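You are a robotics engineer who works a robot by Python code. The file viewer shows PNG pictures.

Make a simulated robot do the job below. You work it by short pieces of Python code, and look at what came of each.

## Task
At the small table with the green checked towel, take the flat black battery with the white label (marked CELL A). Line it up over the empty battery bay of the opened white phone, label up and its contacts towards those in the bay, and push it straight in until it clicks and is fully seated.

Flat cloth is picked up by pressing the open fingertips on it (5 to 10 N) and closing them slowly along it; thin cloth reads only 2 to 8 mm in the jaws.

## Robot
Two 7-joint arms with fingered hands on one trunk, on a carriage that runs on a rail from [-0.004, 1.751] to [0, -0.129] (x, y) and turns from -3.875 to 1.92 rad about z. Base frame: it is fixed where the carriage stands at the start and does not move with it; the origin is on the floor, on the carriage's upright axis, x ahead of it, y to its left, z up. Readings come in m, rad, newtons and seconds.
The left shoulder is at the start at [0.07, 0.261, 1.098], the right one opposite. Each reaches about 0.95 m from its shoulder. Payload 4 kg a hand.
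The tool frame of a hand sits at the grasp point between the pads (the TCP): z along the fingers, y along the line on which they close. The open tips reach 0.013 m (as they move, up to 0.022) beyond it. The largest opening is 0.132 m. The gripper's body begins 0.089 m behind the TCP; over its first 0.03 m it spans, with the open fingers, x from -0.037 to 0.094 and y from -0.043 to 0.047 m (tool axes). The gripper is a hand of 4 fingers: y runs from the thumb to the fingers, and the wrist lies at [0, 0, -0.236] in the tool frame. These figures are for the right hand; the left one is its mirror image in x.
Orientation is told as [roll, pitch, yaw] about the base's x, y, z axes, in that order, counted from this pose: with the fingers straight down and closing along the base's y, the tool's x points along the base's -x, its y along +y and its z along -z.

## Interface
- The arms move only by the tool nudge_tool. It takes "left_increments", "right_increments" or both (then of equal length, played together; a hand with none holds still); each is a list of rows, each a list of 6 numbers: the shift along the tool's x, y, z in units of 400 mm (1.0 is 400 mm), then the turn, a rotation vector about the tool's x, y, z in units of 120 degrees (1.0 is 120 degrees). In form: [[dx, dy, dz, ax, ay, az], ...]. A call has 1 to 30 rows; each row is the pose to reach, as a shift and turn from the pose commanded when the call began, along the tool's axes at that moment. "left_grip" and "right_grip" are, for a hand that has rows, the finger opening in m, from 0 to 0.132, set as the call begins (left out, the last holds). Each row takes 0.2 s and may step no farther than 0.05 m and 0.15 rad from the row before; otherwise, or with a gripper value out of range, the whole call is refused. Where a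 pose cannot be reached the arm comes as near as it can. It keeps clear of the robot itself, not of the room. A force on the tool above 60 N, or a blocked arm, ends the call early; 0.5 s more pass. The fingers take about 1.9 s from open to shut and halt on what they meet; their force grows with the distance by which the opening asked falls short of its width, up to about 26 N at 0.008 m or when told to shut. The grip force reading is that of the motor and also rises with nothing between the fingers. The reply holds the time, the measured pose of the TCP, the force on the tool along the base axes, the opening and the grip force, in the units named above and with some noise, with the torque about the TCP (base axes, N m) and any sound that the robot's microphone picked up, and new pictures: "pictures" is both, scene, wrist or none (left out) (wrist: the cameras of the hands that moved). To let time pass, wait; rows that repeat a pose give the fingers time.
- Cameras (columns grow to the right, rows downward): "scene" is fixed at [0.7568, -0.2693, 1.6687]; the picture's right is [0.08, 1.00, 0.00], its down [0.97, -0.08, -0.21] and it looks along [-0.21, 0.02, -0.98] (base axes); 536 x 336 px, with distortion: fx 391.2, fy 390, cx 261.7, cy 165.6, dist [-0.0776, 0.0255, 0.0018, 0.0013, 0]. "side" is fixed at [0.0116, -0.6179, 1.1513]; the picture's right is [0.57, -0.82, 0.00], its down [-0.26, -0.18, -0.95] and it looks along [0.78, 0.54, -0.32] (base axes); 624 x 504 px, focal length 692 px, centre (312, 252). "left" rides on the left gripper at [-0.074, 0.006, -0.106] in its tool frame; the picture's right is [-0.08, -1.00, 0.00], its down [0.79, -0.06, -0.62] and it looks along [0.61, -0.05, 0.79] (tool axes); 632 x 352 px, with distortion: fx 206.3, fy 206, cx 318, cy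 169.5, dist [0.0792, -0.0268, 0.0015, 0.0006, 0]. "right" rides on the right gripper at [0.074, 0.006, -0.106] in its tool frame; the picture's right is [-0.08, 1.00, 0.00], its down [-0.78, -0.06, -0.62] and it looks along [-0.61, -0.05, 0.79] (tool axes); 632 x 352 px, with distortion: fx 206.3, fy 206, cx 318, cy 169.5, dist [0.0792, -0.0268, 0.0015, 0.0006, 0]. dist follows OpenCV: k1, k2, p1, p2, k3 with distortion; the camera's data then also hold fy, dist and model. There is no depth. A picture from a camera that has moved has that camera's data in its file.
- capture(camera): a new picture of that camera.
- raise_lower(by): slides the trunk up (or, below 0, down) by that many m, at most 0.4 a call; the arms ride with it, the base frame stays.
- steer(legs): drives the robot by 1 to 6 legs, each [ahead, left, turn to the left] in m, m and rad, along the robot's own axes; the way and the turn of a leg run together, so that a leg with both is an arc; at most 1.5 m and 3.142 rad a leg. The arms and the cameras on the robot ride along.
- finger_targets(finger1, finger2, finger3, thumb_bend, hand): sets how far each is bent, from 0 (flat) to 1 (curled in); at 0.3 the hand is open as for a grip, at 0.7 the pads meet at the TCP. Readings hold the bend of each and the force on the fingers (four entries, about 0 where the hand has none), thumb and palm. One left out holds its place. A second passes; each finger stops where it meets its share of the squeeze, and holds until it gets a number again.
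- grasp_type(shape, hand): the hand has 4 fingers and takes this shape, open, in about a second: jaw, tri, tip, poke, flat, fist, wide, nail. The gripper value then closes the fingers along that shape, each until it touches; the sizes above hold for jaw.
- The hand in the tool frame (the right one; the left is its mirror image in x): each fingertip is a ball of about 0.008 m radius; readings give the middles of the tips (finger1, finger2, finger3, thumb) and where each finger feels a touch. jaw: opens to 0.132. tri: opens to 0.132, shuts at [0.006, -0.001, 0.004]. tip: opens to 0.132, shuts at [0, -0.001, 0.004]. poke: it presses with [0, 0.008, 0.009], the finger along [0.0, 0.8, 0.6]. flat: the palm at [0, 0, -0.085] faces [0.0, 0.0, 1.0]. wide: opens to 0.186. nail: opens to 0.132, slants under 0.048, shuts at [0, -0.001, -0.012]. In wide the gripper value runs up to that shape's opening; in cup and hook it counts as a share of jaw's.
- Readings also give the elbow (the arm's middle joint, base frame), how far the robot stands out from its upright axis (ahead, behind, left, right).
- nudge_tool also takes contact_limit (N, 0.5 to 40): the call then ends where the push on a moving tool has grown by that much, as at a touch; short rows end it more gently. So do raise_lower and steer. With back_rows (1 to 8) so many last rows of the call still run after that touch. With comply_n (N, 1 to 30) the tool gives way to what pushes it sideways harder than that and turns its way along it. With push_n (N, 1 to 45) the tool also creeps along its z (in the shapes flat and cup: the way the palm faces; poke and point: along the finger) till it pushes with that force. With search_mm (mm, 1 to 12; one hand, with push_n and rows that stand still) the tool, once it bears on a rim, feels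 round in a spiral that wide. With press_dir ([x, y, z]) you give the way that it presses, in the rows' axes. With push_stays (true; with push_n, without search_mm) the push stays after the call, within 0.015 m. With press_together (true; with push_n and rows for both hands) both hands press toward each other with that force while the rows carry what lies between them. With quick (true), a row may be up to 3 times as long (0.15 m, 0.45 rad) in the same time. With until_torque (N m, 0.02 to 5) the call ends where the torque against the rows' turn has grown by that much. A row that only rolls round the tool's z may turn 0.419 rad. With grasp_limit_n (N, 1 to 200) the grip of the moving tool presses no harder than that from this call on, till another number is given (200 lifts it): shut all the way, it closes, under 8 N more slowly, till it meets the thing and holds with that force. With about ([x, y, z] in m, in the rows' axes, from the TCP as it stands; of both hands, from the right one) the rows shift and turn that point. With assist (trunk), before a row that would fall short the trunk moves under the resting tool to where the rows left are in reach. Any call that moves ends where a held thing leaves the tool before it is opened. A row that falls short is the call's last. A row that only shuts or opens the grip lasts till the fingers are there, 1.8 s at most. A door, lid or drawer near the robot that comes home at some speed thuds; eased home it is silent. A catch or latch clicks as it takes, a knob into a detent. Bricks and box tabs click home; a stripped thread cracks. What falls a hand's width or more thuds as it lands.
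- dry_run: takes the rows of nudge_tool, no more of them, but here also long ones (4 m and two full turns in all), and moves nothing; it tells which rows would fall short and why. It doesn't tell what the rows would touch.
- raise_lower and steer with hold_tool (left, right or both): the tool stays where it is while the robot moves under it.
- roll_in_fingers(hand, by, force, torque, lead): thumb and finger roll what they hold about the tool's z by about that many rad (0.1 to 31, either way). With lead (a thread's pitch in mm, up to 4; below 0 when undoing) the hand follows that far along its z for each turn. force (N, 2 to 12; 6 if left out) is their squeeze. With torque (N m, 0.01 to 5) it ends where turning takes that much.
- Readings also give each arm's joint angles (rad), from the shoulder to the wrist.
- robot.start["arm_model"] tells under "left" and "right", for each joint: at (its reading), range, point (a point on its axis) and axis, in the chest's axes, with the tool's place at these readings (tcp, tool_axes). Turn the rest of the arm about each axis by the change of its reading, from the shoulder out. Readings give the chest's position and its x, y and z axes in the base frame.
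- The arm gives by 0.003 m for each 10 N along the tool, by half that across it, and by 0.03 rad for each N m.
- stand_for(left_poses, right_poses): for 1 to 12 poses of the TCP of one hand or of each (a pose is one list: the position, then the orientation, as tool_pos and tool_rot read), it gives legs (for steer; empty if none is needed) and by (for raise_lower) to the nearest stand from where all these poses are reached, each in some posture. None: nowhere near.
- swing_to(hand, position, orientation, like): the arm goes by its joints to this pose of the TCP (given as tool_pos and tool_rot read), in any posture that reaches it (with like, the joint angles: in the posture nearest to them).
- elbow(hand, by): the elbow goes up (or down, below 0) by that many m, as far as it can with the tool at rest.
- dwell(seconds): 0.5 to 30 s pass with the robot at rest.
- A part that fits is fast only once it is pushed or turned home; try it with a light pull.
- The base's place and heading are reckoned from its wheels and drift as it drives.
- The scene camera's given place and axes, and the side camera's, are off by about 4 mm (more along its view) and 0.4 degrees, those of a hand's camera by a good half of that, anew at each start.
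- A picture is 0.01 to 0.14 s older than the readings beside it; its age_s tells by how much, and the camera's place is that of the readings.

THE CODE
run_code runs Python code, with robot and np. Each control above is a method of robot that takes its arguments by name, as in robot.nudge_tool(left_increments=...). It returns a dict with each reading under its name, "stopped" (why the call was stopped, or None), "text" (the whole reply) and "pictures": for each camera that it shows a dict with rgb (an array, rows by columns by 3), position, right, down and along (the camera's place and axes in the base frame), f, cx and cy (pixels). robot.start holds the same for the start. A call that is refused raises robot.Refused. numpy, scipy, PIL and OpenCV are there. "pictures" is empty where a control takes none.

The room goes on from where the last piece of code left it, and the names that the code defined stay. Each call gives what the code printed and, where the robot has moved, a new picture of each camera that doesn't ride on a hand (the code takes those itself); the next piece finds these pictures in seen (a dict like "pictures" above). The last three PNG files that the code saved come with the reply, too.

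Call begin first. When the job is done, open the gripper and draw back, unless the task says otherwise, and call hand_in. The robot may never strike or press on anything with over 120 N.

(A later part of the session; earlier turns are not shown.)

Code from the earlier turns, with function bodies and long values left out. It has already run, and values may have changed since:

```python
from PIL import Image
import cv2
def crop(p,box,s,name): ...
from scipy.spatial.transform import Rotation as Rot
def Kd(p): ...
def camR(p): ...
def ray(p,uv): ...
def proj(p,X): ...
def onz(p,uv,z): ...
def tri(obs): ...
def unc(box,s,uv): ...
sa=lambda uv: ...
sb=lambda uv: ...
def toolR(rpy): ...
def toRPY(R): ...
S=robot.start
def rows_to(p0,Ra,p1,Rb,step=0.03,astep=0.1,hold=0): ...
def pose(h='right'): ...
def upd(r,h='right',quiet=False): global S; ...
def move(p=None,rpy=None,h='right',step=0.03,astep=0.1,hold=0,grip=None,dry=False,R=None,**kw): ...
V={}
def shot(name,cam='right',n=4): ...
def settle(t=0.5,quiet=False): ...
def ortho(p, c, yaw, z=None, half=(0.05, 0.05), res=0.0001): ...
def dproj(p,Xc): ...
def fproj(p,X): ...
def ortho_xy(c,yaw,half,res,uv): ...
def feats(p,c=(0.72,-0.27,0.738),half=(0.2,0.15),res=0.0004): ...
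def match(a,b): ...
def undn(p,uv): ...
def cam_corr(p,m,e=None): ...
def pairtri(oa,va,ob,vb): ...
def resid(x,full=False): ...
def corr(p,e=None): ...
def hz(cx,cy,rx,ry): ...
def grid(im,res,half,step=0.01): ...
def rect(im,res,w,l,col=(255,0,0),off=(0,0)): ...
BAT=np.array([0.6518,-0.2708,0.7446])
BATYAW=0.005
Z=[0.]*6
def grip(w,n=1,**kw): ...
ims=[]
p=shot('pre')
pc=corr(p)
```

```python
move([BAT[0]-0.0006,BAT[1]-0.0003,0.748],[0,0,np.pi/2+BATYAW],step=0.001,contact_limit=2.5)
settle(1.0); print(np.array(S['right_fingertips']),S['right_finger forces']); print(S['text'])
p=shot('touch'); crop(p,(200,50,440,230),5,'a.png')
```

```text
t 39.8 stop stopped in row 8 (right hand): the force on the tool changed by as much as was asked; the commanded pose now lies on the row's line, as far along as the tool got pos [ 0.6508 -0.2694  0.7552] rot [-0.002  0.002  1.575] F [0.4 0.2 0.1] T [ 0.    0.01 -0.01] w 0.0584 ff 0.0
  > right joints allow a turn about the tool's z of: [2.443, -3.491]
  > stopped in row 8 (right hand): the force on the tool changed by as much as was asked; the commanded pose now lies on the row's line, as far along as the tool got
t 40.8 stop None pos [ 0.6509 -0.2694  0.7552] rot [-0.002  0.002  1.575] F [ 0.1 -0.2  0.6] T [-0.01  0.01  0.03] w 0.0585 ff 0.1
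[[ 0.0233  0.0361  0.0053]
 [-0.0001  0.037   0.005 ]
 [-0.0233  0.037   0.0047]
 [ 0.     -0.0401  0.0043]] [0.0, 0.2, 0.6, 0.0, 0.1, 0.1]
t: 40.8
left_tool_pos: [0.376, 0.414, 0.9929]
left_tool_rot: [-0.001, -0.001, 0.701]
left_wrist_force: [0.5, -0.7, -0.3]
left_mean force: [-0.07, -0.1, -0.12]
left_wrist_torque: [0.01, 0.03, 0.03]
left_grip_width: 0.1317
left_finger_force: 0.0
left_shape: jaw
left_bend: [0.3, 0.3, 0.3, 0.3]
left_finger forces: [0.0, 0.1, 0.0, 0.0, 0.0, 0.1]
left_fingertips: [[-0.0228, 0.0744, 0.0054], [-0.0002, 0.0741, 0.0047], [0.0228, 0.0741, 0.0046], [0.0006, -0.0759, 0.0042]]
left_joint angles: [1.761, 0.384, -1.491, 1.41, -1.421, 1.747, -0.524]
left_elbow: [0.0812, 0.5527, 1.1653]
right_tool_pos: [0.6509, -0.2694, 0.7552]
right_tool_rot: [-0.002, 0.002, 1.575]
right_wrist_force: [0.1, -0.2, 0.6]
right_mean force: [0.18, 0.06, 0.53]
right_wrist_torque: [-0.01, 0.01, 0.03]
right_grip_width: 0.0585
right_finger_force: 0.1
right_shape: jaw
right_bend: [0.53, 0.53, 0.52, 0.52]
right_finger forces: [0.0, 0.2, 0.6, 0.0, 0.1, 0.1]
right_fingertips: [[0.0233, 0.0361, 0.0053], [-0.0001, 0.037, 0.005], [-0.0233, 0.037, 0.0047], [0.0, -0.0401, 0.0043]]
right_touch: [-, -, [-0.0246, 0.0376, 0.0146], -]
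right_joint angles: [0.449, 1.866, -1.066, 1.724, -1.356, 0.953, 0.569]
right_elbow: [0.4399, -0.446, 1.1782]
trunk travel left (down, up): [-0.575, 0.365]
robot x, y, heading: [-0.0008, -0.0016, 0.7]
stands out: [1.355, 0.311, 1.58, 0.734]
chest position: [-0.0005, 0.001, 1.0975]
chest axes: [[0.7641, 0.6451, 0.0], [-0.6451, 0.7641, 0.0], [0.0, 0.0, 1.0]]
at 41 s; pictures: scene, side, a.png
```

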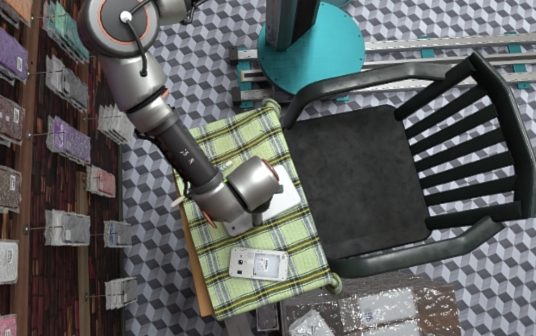

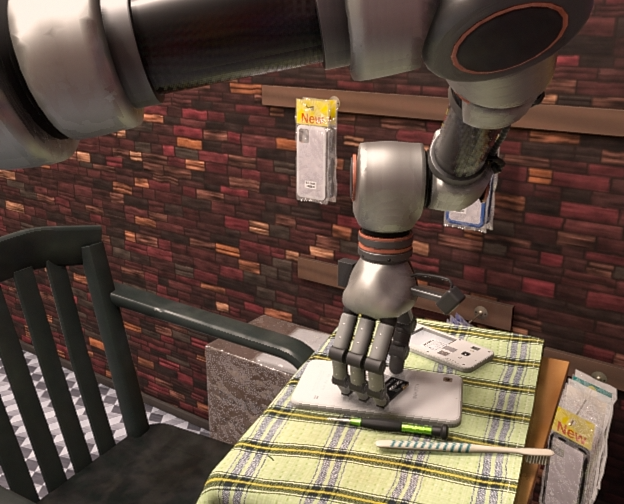

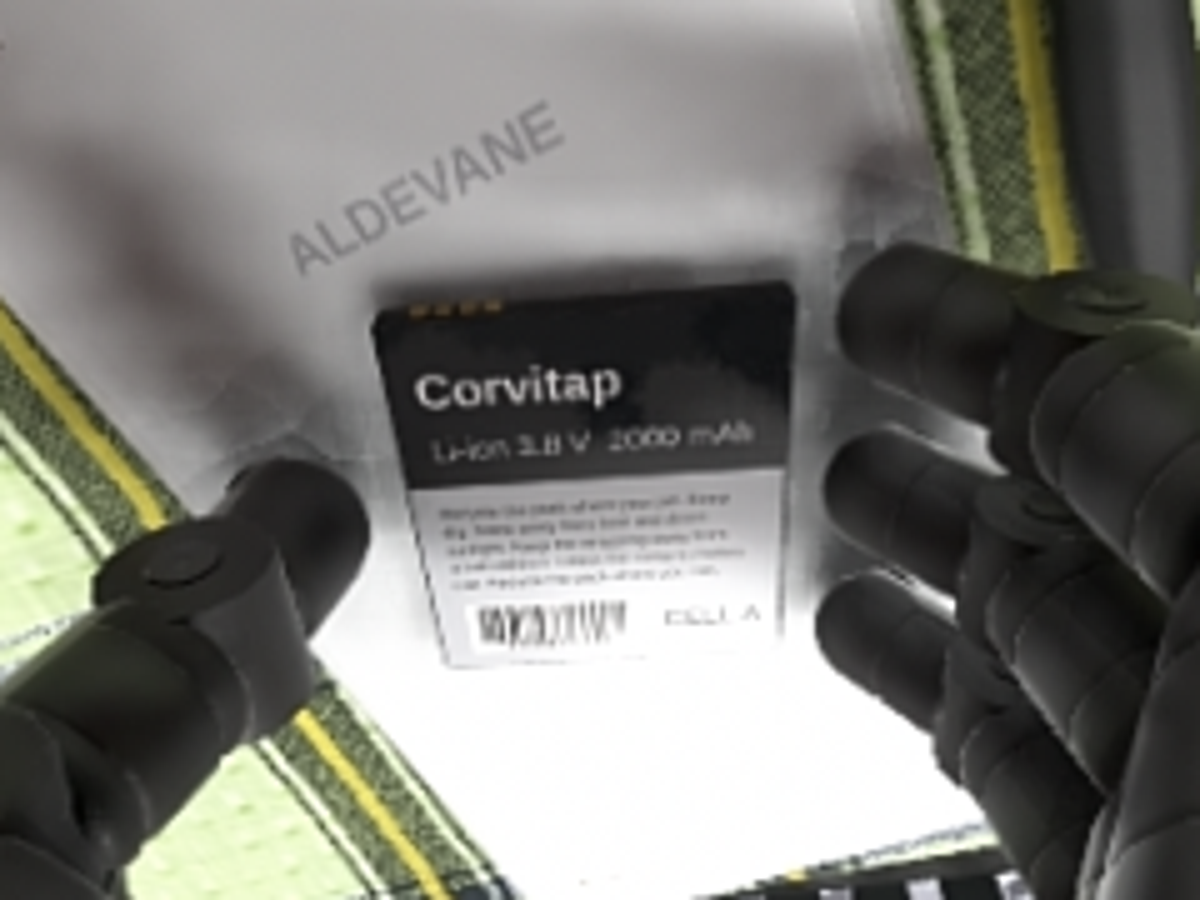

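```python
# camera pose in the tool frame (nominal + fitted mount)
p=V['touch']; tp,tR=pose()
print(tR.T@(p['position']-tp), tR.T@camR(p))
CT_o=np.array([0.074,0.006,-0.106]); 
CT_R=tR.T@camR(p); U,_,Vt=np.linalg.svd(CT_R); CT_R=U@Vt
CT_o=tR.T@(p['position']-tp)
def toolcam(p):
    q=dict(p,position=CT_o,right=CT_R[:,0],down=CT_R[:,1],along=CT_R[:,2]); return corr(q)
pc=corr(p)
im=rect(ortho(pc,BAT,BATYAW,half=(0.055,0.045),res=0.000125),0.000125,0.0504,0.0553)
for t in S['right_fingertips']:
    w=tp+tR@np.array(t); d=w-BAT
    cv2.circle(im,(int(440-d[0]/0.000125),int(360+d[1]/0.000125)),4,(0,255,0),-1)
Image.fromarray(im).save('b.png')
```

```text
[ 0.0765  0.0055 -0.1055] [[-0.0777 -0.7843 -0.6154]
 [ 0.997  -0.061  -0.0482]
 [ 0.0003 -0.6173  0.7867]]
at 41 s; pictures: b.png
```

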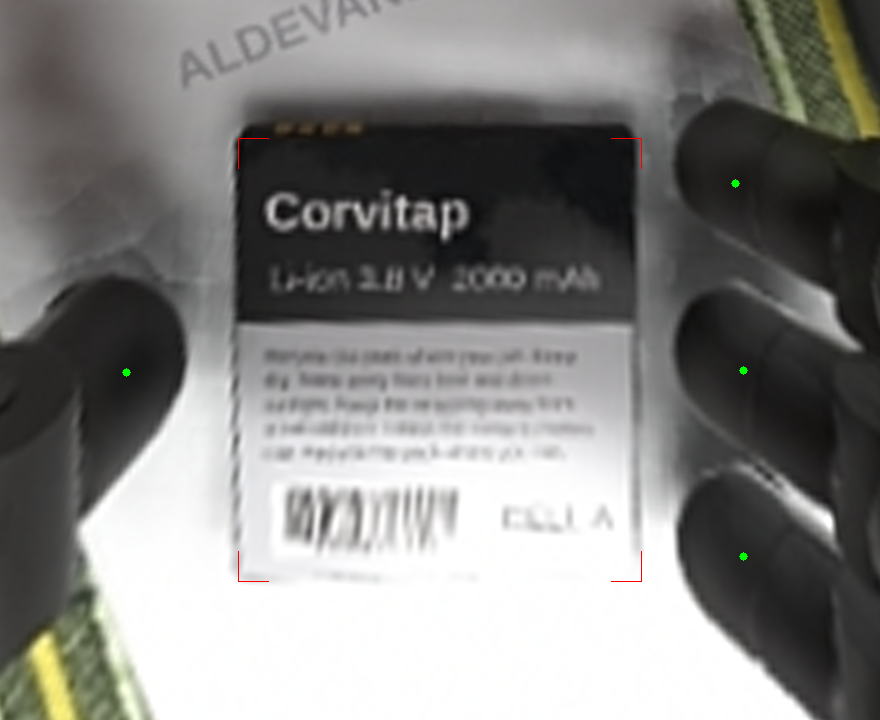

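```python
CT_o=np.array([0.0745,0.0055,-0.1055])
def campose(p):
    R=camR(p)@CT_R.T; return p['position']-R@CT_o,R
print(campose(V['touch'])[0],toRPY(campose(V['touch'])[1]))
for n in ['bat1','bat2','mid','bay1','bay2','bay3','bay4','bay5','bat3','bat4','pre']: print(n,campose(V[n])[0],toRPY(campose(V[n])[1]))
tc=toolcam(V['touch'])
box=(200,50,440,230); s=5
im=np.array(Image.fromarray(V['touch']['rgb']).crop(box).resize((1200,900),Image.BICUBIC))
im=(255*(im/255.)**0.7).astype(np.uint8)
for t,r_ in zip([[0.023,0.037,0.005],[0,0.037,0.005],[-0.023,0.037,0.005],[0,-0.0395,0.004]],[.008,.008,.008,.0095]):
    t=np.array(t); v=t-tc['position']; v/=np.linalg.norm(v); a=np.cross(v,[0,1,0]); a/=np.linalg.norm(a); b=np.cross(v,a)
    th=np.linspace(0,2*np.pi,40); uv=fproj(tc,t+r_*(np.outer(np.cos(th),a)+np.outer(np.sin(th),b)))
    for q in (uv-box[:2]+.5)*s-.5: cv2.circle(im,(int(q[0]),int(q[1])),1,(0,255,0),-1)
Image.fromarray(im).save('a.png')
```

```text
[ 0.6509 -0.2714  0.7552] [-0.002  0.002  1.575]
bat1 [ 0.6362 -0.2738  0.7987] [-0.0051 -0.0013  1.5735]
bat2 [ 0.6348 -0.2013  0.7916] [ 0.005  -0.0001  1.5739]
mid [ 0.7083 -0.263   0.799 ] [ 0.0024 -0.0013  1.6293]
bay1 [ 0.7872 -0.2623  0.7836] [-0.0018  0.0019  1.6968]
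bay2 [ 0.7798 -0.1915  0.7858] [-0.0028  0.0007  1.7049]
bay3 [ 0.7961 -0.2288  0.7835] [0.0095 0.0045 1.4128]
bay4 [ 0.7903 -0.2616  0.775 ] [-0.0007  0.0028  1.4044]
bay5 [ 0.7847 -0.3016  0.7846] [ 0.0005 -0.0033  1.4128]
bat3 [ 0.6506 -0.2713  0.7881] [-0.0023  0.0033  1.5762]
bat4 [ 0.6511 -0.2711  0.7875] [-0.0021  0.0032  1.5771]
pre [ 0.651  -0.2714  0.7592] [-0.0016  0.0024  1.5742]
at 41 s; pictures: a.png
```

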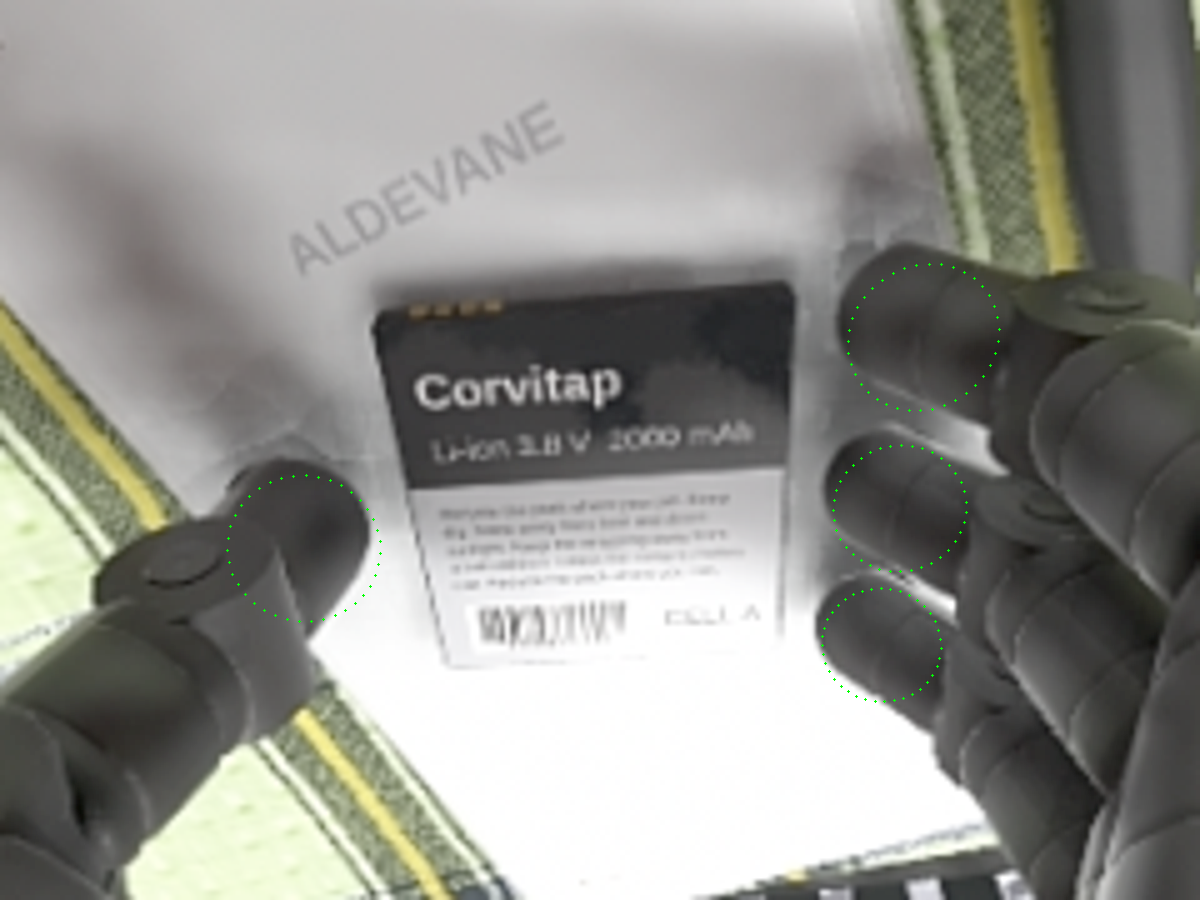

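```python
def pose(h='right'):
    return campose(robot.capture(camera='right')['pictures']['right'])
def info():
    p_,R_=pose(); print('campose',p_,toRPY(R_),'meanF',S.get('right_mean force'),'fing',S['right_finger forces'],'touch',S.get('right_touch')); 
upd(robot.nudge_tool(right_increments=[Z]*5,push_n=2.5)); info()
upd(robot.nudge_tool(right_increments=[Z]*8,right_grip=0.0,grasp_limit_n=6,push_n=2.5)); info()
print(np.array(S['right_fingertips']))
p=shot('closed'); crop(p,(200,50,440,230),5,'a.png')
```

```text
t 41.9 stop None pos [ 0.6508 -0.2693  0.7549] rot [0.    0.001 1.577] F [ 0.  -0.1  2.6] T [0.04 0.09 0.  ] w 0.0583 ff 0.0
  > right joints allow a turn about the tool's z of: [2.443, -3.491]
campose [ 0.6508 -0.2713  0.7549] [-0.0004  0.002   1.5751] meanF [0.24, 0.16, 2.1] fing [0.4, 1.1, 1.2, 0.1, 0.0, 0.0] touch [[0.0222, 0.0372, 0.0135], [-0.0017, 0.037, 0.0137], [-0.0239, 0.0382, 0.0135], None]
t 44.2 stop None pos [ 0.6528 -0.2702  0.7568] rot [-0.001  0.001  1.577] F [-0.9  0.1  4.6] T [0.01 0.08 0.  ] w 0.0347 ff 6.5
  > right joints allow a turn about the tool's z of: [2.443, -3.491]
campose [ 0.6513 -0.2701  0.7568] [-0.0006  0.0023  1.5768] meanF [-0.52, -0.2, 4.09] fing [1.8, 1.3, 1.9, 0.0, 1.9, 0.0] touch [[0.0227, 0.0234, 0.0118], [-0.0005, 0.0232, 0.0115], [-0.0234, 0.0234, 0.0124], [-0.0011, -0.0275, 0.0128]]
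[[ 0.0236  0.0249  0.005 ]
 [ 0.0002  0.0254  0.0049]
 [-0.024   0.0253  0.0049]
 [ 0.     -0.025   0.0029]]
at 44 s; pictures: scene, side, a.png
```

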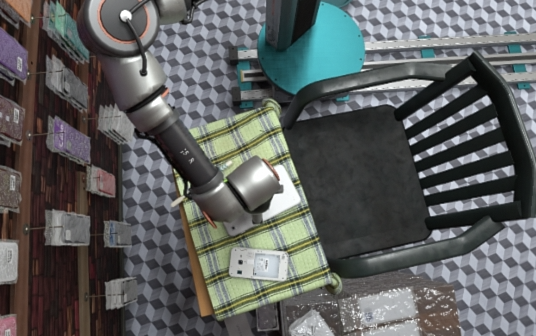

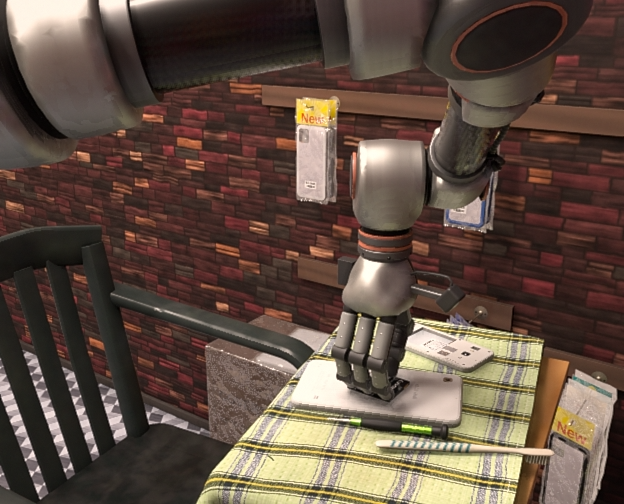

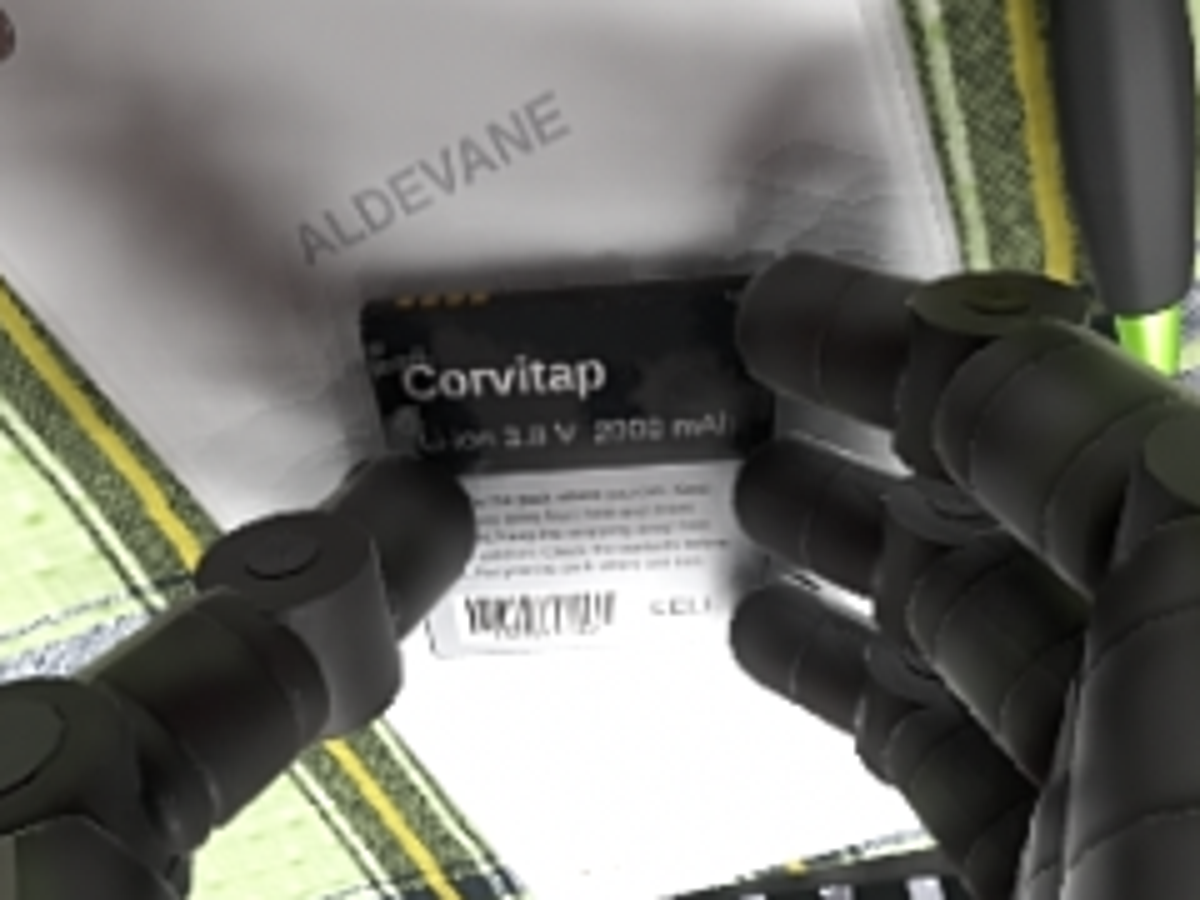

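```python
upd(robot.nudge_tool(right_increments=[[0,0,-0.0005/0.4,0,0,0]]*4,right_grip=0.058)); info()
p_,R_=pose()
move(p_+[0,0,0.03],step=0.008,hold=2); settle(quiet=True)
p=shot('bat5'); pc=corr(p)
Image.fromarray(rect(ortho(pc,BAT,BATYAW,half=(0.055,0.045),res=0.000125),0.000125,0.0504,0.0553)).save('b.png')
upd(robot.grasp_type(shape='nail',hand='right'))
for w in [0.056,0.052,0.048,0.044,0.040,0.052]:
    grip(w); settle(quiet=True); print(np.array(S['right_fingertips']).ravel(),S['right_bend'],S['right_grip_width'])
p=shot('nail52'); crop(p,(200,50,440,230),5,'a.png')
im=ortho(pc,(0.62,-0.29,0.735),0,half=(0.12,0.08),res=0.00025); Image.fromarray(grid(im,0.00025,None)).save('c.png')
```

```text
t 46.2 stop None pos [ 0.6535 -0.2694  0.7566] rot [-0.001  0.001  1.577] F [-0.8  0.   0. ] T [ 0.01 -0.01 -0.01] w 0.0583 ff 0.1
  > right joints allow a turn about the tool's z of: [2.443, -3.491]
campose [ 0.6523 -0.2708  0.7549] [-0.0018  0.0027  1.5757] meanF [-0.1, 0.16, -0.22] fing [0.0, 0.1, 0.1, 0.0, 0.0, 0.1] touch None
t 47.5 stop None pos [ 0.6519 -0.2708  0.7864] rot [-0.001  0.001  1.577] F [-0.1 -0.3  0. ] T [-0.02 -0.03 -0.02] w 0.0583 ff 0.1
  > right joints allow a turn about the tool's z of: [4.014, -3.491]
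t 48.9 stop None pos [ 0.6518 -0.2707  0.7863] rot [-0.001  0.001  1.577] F [ 0.   0.  -0.2] T [ 0.01 -0.01  0.04] w 0.1282 ff 0.1
t 51.2 stop None pos [ 0.6518 -0.2707  0.7863] rot [-0.001  0.001  1.577] F [-0.1  0.1  0. ] T [0.02 0.   0.01] w 0.0569 ff 0.0
  > right joints allow a turn about the tool's z of: [4.014, -3.491]
[ 0.0222  0.1033 -0.0134  0.      0.0362 -0.0054 -0.023   0.1001 -0.0106 -0.0001 -0.0368 -0.0068] [0.0, 0.55, 0.03, 0.42] 0.056
t 52.6 stop None pos [ 0.6518 -0.2707  0.7863] rot [-0.001  0.001  1.577] F [-0.5  0.   0. ] T [ 0.01 -0.03  0.03] w 0.0529 ff 0.1
  > right joints allow a turn about the tool's z of: [4.014, -3.491]
[ 0.0233  0.1037 -0.0125  0.0004  0.0343 -0.0082 -0.0222  0.1025 -0.0123  0.0006 -0.0358 -0.01  ] [0.0, 0.57, 0.0, 0.42] 0.0515
t 53.8 stop None pos [ 0.6518 -0.2707  0.7863] rot [-0.001  0.001  1.577] F [-0.8 -0.4  0.9] T [ 0.   -0.03  0.03] w 0.0451 ff 0.1
  > right joints allow a turn about the tool's z of: [4.014, -3.491]
[ 0.0231  0.1018 -0.0119  0.0001  0.032  -0.0098 -0.023   0.1018 -0.012  -0.0003 -0.0348 -0.0121] [0.02, 0.59, 0.02, 0.42] 0.049
t 55.2 stop None pos [ 0.6518 -0.2707  0.7863] rot [-0.001  0.001  1.577] F [ 0.2  0.2 -0.3] T [ 0.01 -0.03  0.01] w 0.041 ff 0.0
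  > right joints allow a turn about the tool's z of: [4.014, -3.491]
[ 0.0233  0.1007 -0.0111 -0.0001  0.0297 -0.0107 -0.0231  0.1014 -0.0105  0.0003 -0.0322 -0.0123] [0.02, 0.6, 0.02, 0.42] 0.0421
t 56.4 stop None pos [ 0.6518 -0.2707  0.7863] rot [-0.001  0.001  1.577] F [0.6 0.2 0.4] T [0.   0.   0.02] w 0.0398 ff 0.1
  > right joints allow a turn about the tool's z of: [4.014, -3.491]
[ 0.0232  0.1005 -0.0093 -0.0005  0.0272 -0.0114 -0.0233  0.0999 -0.0096  0.0005 -0.0285 -0.0115] [0.02, 0.62, 0.03, 0.45] 0.0393
t 57.6 stop None pos [ 0.6518 -0.2707  0.7863] rot [-0.001  0.001  1.577] F [0.9 0.6 0.5] T [-0.02  0.03  0.01] w 0.0509 ff 0.1
  > right joints allow a turn about the tool's z of: [4.014, -3.491]
[ 0.0232  0.1005 -0.0093 -0.0001  0.0341 -0.0081 -0.0233  0.0999 -0.0096  0.0007 -0.0346 -0.0106] [0.02, 0.57, 0.03, 0.42] 0.0511
at 58 s; pictures: scene, side, b.png, a.png, c.png
```

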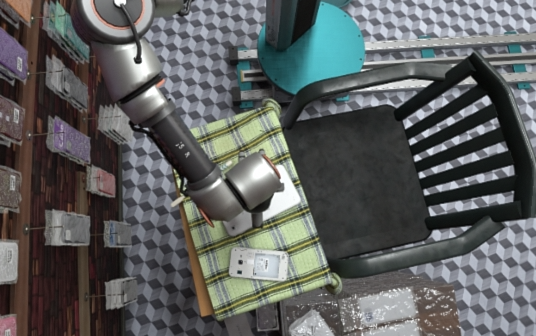

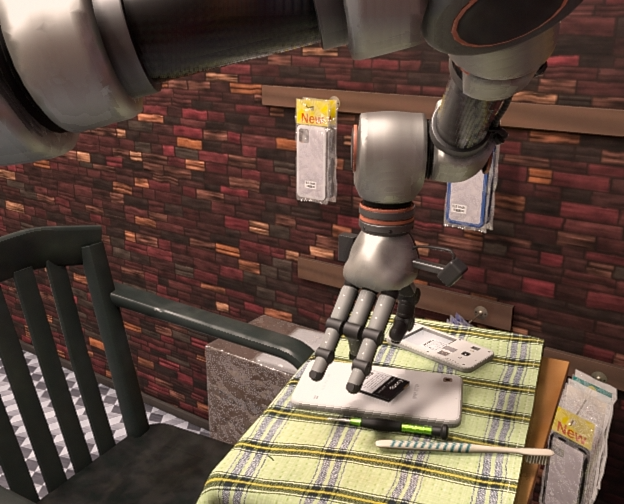

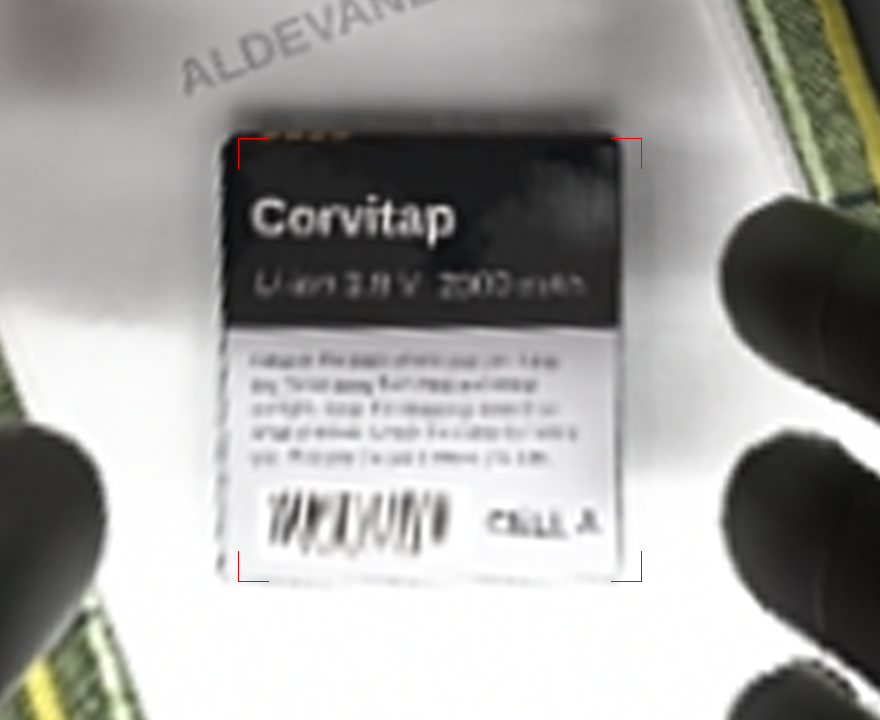

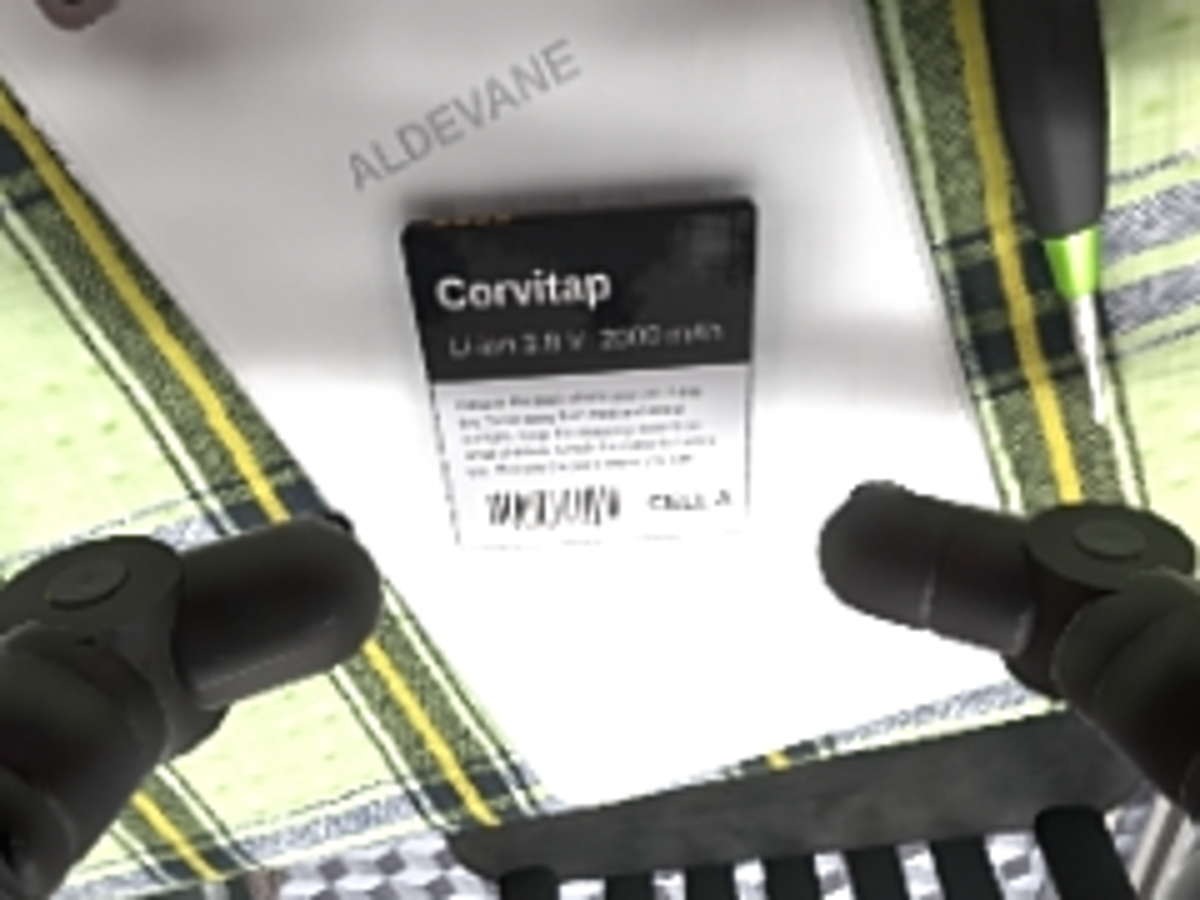

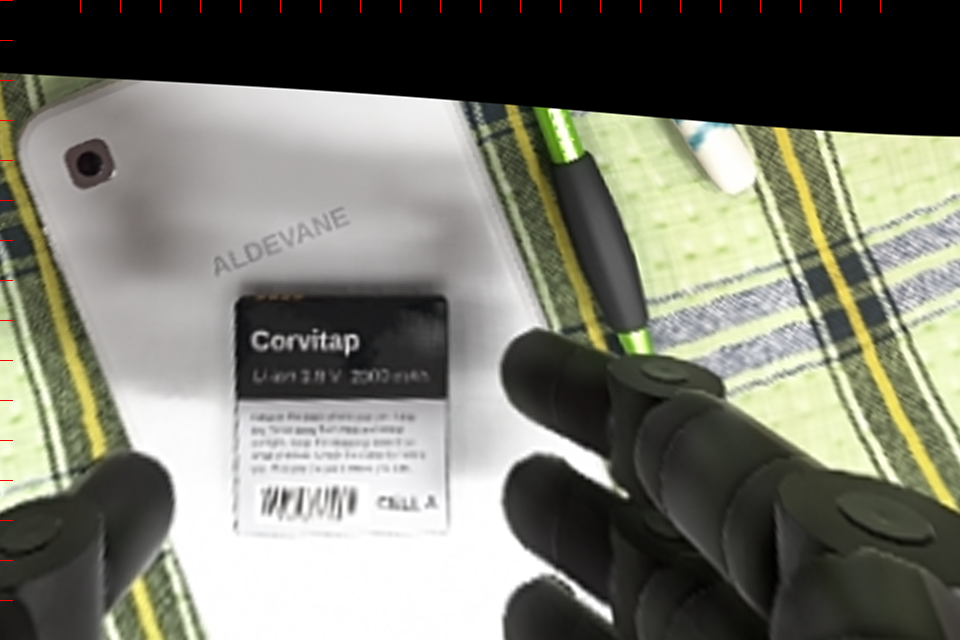

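```python
BAT=np.array([0.6540,-0.2710,0.7446])
def tiltR(yaw,ax=0.,ay=0.): return toolR([0,0,yaw])@Rot.from_rotvec([ax,ay,0]).as_matrix()
Rg=tiltR(np.pi/2+BATYAW,-0.015)
print('thumb z minus finger z',(Rg@np.array([0,-0.069,0]))[2])
move([BAT[0]-0.0005,BAT[1]+0.0012,0.752],R=Rg,step=0.008,hold=2); settle(quiet=True); info()
p=shot('pre2'); crop(p,(200,50,440,230),5,'a.png')
move([BAT[0]-0.0005,BAT[1]+0.0012,0.737],R=Rg,step=0.001,contact_limit=2.5); settle(1.0); info()
print(np.array(S['right_fingertips']))
p=shot('touch2'); crop(p,(200,50,440,230),5,'b.png')
```

```text
thumb z minus finger z -0.0010349611879366383
t 59.6 stop None pos [ 0.6539 -0.2697  0.7538] rot [0.018 0.001 1.576] F [0.1 0.9 0.1] T [-0.01  0.    0.01] w 0.0511 ff 0.1
  > right joints allow a turn about the tool's z of: [2.443, -3.491]
campose [ 0.6528 -0.2702  0.7545] [0.0182 0.0005 1.5762] meanF [0.27, 0.25, 0.08] fing [0.1, 0.1, 0.0, 0.1, 0.0, 0.1] touch None
t 63.8 stop stopped in row 16 (right hand): the force on the tool changed by as much as was asked; the commanded pose now lies on the row's line, as far along as the tool got pos [ 0.6547 -0.2684  0.7411] rot [0.016 0.    1.577] F [-0.1  0.   3.1] T [ 0.   -0.08 -0.01] w 0.0517 ff 0.0
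  > right joints allow a turn about the tool's z of: [2.443, -3.491]
  > stopped in row 16 (right hand): the force on the tool changed by as much as was asked; the commanded pose now lies on the row's line, as far along as the tool got
t 64.8 stop None pos [ 0.6538 -0.2695  0.7413] rot [0.016 0.    1.577] F [-1.  -0.6  3.3] T [-0.03 -0.07  0.03] w 0.0518 ff 0.0
campose [ 0.6547 -0.2703  0.7397] [0.0147 0.0005 1.5751] meanF [-0.8, -0.25, 2.6] fing [0.0, 0.0, 0.0, 0.0, 2.4, 0.0] touch [None, None, None, [0.0004, -0.0317, 0.001]]
[[ 0.0232  0.1005 -0.0093]
 [-0.0001  0.0341 -0.0081]
 [-0.0233  0.0999 -0.0096]
 [ 0.0007 -0.0346 -0.0106]]
at 65 s; pictures: scene, side, a.png, b.png
```

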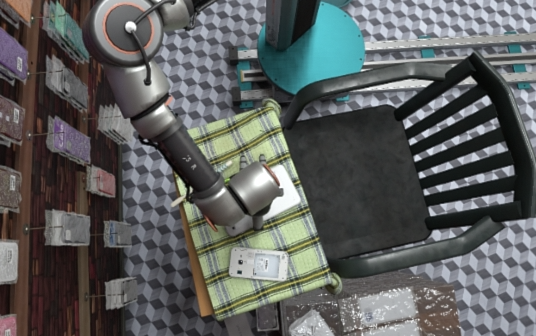

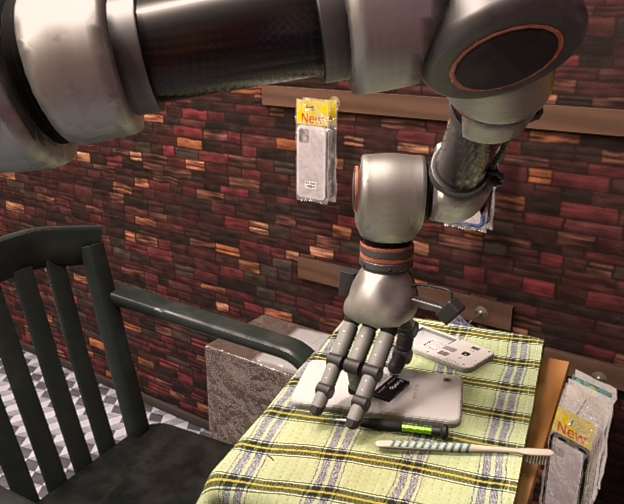

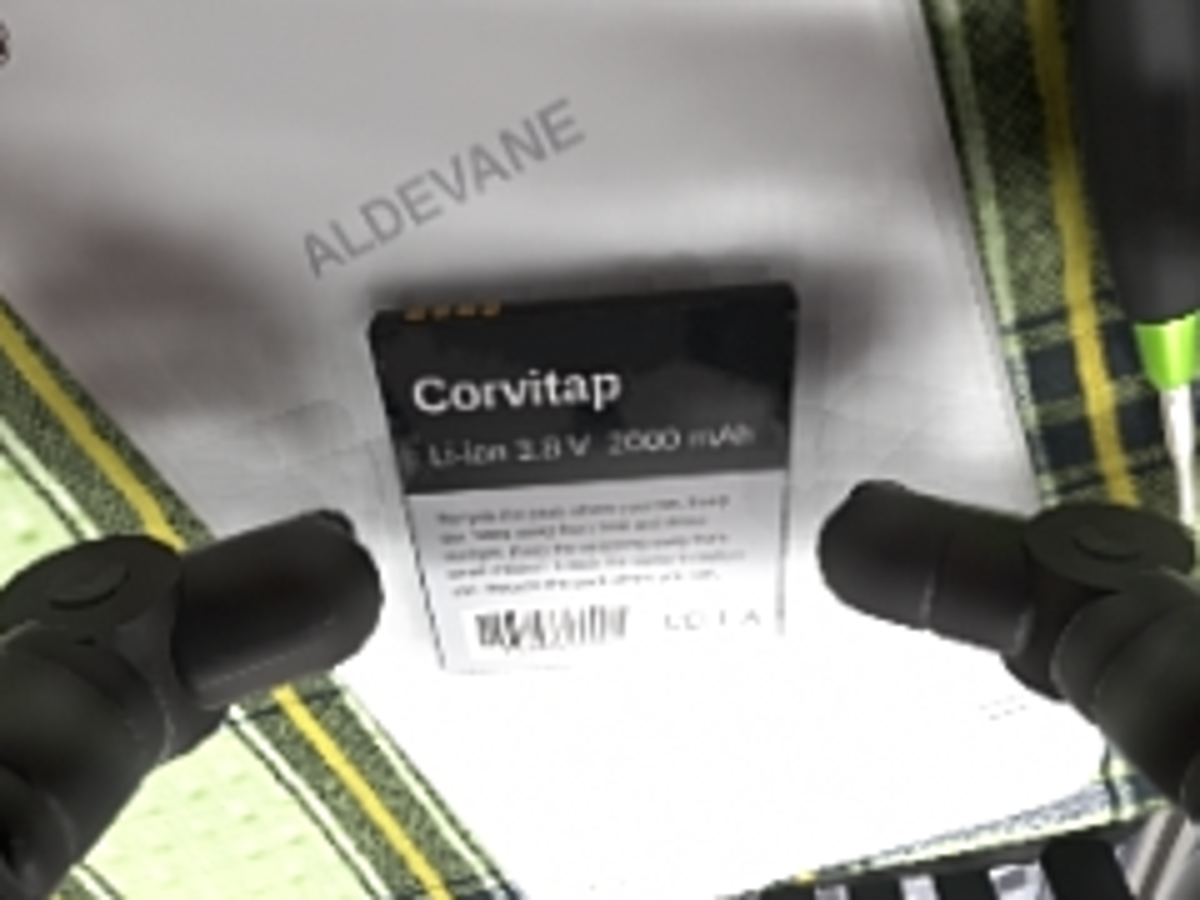

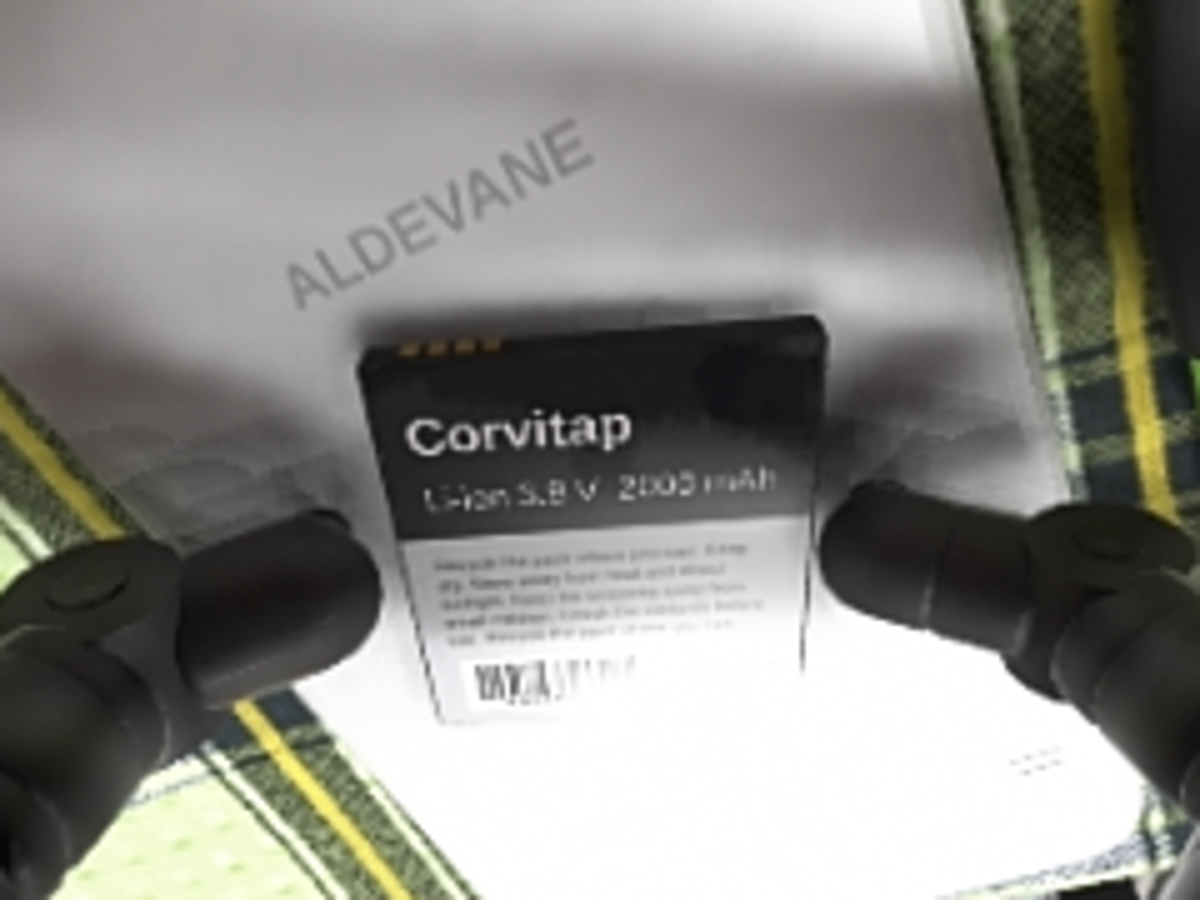

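```python
def rel(dx=0,dy=0,dz=0,ax=0,ay=0,az=0,n=1,hold=0,grip=None,**kw):
    v=np.array([dx/0.4,dy/0.4,dz/0.4,*(np.array([ax,ay,az])/np.radians(120))])
    rows=[[float(x) for x in v*k/n] for k in range(1,n+1)]; rows+=[rows[-1]]*hold
    if grip is not None: kw['right_grip']=grip
    return upd(robot.nudge_tool(right_increments=rows,**kw))
rel(ax=0.012,n=2,hold=6,push_n=3); info()
print(np.array(S['right_fingertips']))
p=shot('touch3'); crop(p,(200,90,440,230),5,'b.png')
```

```text
t 66.7 stop None pos [ 0.6537 -0.2697  0.7408] rot [ 0.001 -0.003  1.577] F [0.9 0.3 2.9] T [-0.05  0.04  0.  ] w 0.0514 ff 0.1
  > right joints allow a turn about the tool's z of: [2.443, -3.491]
campose [ 0.6542 -0.269   0.7403] [ 0.0007 -0.0023  1.5766] meanF [-0.07, 0.13, 2.42] fing [0.0, 2.1, 0.1, 0.1, 0.7, 0.0] touch [None, [0.0023, 0.0313, -0.0005], None, [0.0036, -0.031, 0.0001]]
[[ 0.0232  0.1005 -0.0093]
 [-0.0001  0.0341 -0.0081]
 [-0.0233  0.0999 -0.0096]
 [ 0.0004 -0.0356 -0.01  ]]
at 67 s; pictures: scene, side, b.png
```

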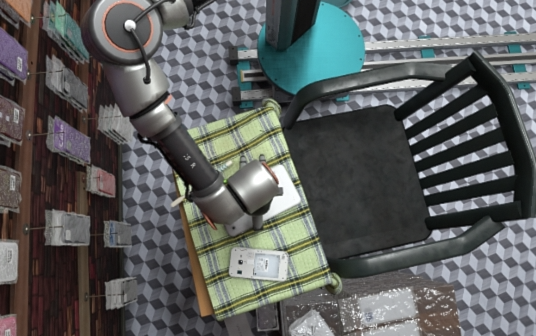

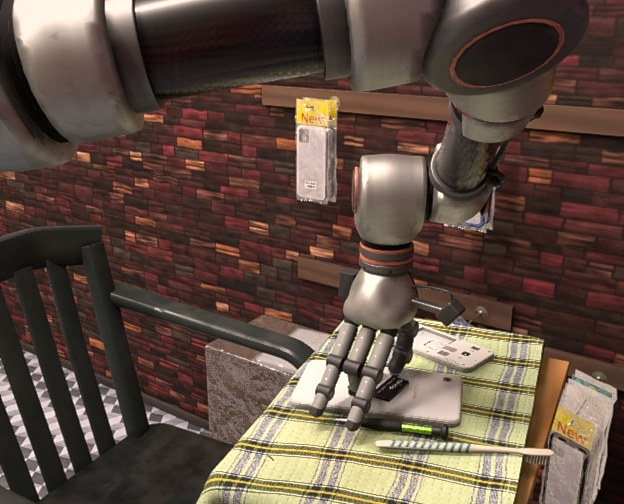

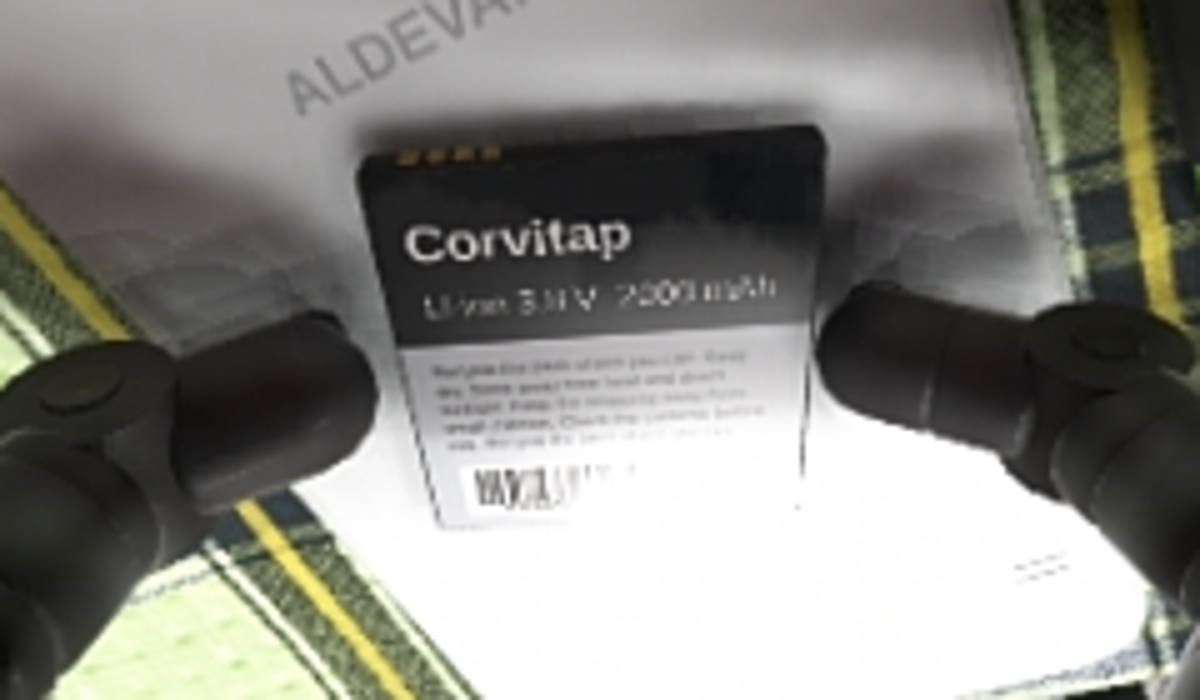

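```python
rel(ax=-0.004,hold=10,grip=0.047,push_n=3.5,grasp_limit_n=5); info()
print(np.array(S['right_fingertips']))
p=shot('c1'); crop(p,(200,90,440,230),5,'b.png')
```

```text
t 69.0 stop None pos [ 0.655  -0.2693  0.7381] rot [ 0.009 -0.006  1.576] F [ 0.8 -0.4  1.9] T [ 0.   -0.03  0.05] w 0.0447 ff 0.7
  > right joints allow a turn about the tool's z of: [2.443, -3.491]
campose [ 0.6544 -0.2699  0.7377] [ 0.0091 -0.0059  1.577 ] meanF [0.41, -0.17, 2.67] fing [0.1, 0.8, 0.1, 0.0, 2.3, 0.0] touch [None, [0.0004, 0.0246, -0.0062], None, [0.0001, -0.0258, -0.007]]
[[ 0.0226  0.1005 -0.0108]
 [ 0.0004  0.0311 -0.0109]
 [-0.0228  0.1012 -0.0093]
 [-0.0003 -0.032  -0.0127]]
at 69 s; pictures: scene, side, b.png
```

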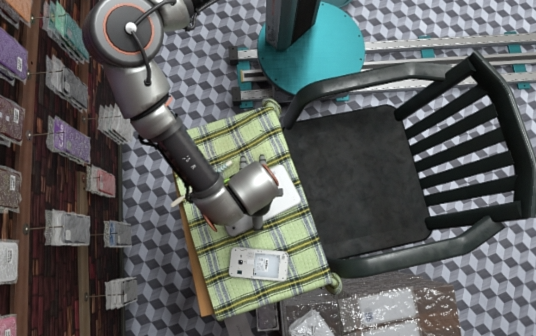

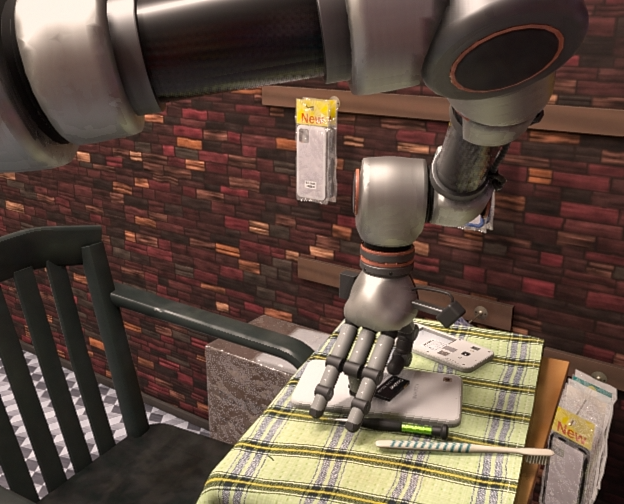

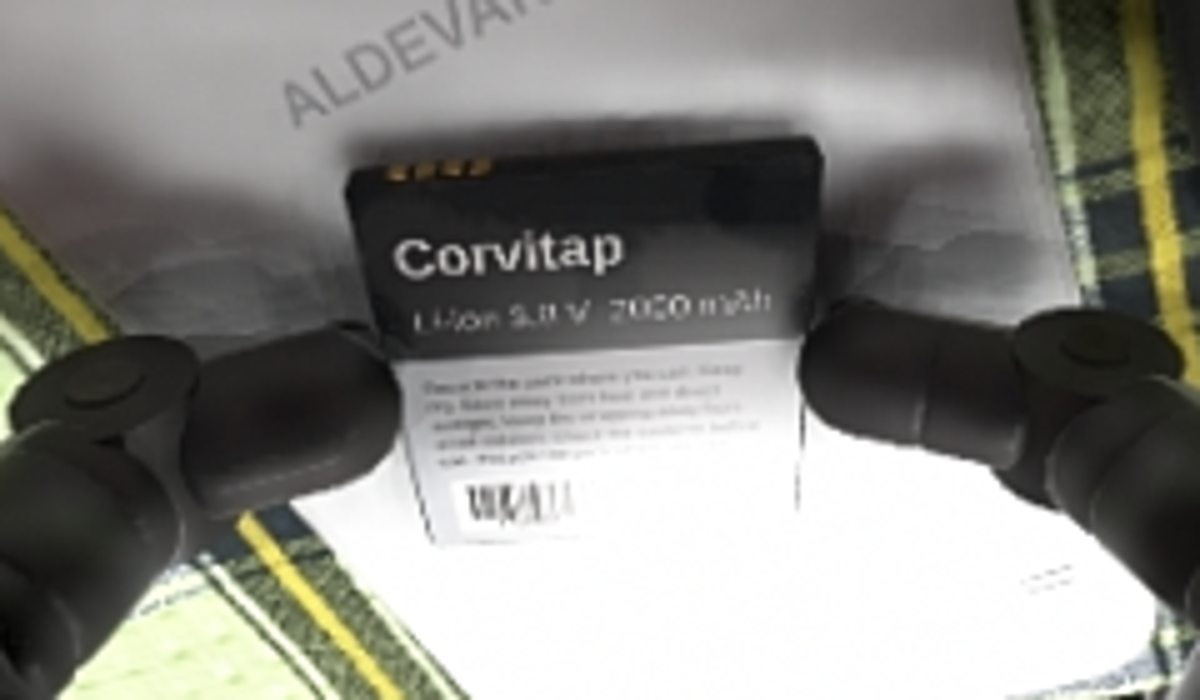

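```python
rel(hold=7,push_n=5); info()
print(np.array(S['right_fingertips']))
rel(hold=7,grip=0.0,push_n=5,grasp_limit_n=5); info()
print(np.array(S['right_fingertips']))
p=shot('c2'); crop(p,(200,90,440,230),5,'b.png')
```

```text
t 70.8 stop None pos [ 0.6543 -0.2676  0.7373] rot [ 0.007 -0.006  1.576] F [ 0.5 -1.3  5.5] T [-0.02 -0.01  0.01] w 0.0442 ff 0.6
  > right joints allow a turn about the tool's z of: [2.443, -3.491]
campose [ 0.6544 -0.2691  0.7363] [ 0.0088 -0.0059  1.5769] meanF [0.19, -0.2, 3.82] fing [0.0, 2.2, 0.0, 0.1, 3.0, 0.1] touch [None, [0.0022, 0.0258, -0.0044], None, [0.0002, -0.032, -0.0041]]
[[ 0.0239  0.1008 -0.0104]
 [ 0.0004  0.0302 -0.0118]
 [-0.0236  0.1007 -0.0108]
 [-0.0003 -0.032  -0.0127]]
t 73.0 stop None pos [ 0.654  -0.2677  0.7369] rot [ 0.015 -0.006  1.577] F [ 0.4 -0.1  6.4] T [0.   0.22 0.03] w 0.0208 ff 5.0
  > right joints allow a turn about the tool's z of: [2.443, -3.491]
campose [ 0.6527 -0.27    0.7361] [ 0.0145 -0.0058  1.5741] meanF [0.31, 0.03, 4.76] fing [0.0, 0.3, 0.0, 0.1, 3.0, 0.1] touch [None, [0.0007, 0.0104, -0.0184], None, [-0.0005, -0.018, -0.0052]]
[[ 0.0223  0.0876 -0.0002]
 [ 0.      0.0159 -0.0132]
 [-0.0226  0.0849  0.0001]
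 [ 0.0001 -0.018  -0.0138]]
at 73 s; pictures: scene, side, b.png
```

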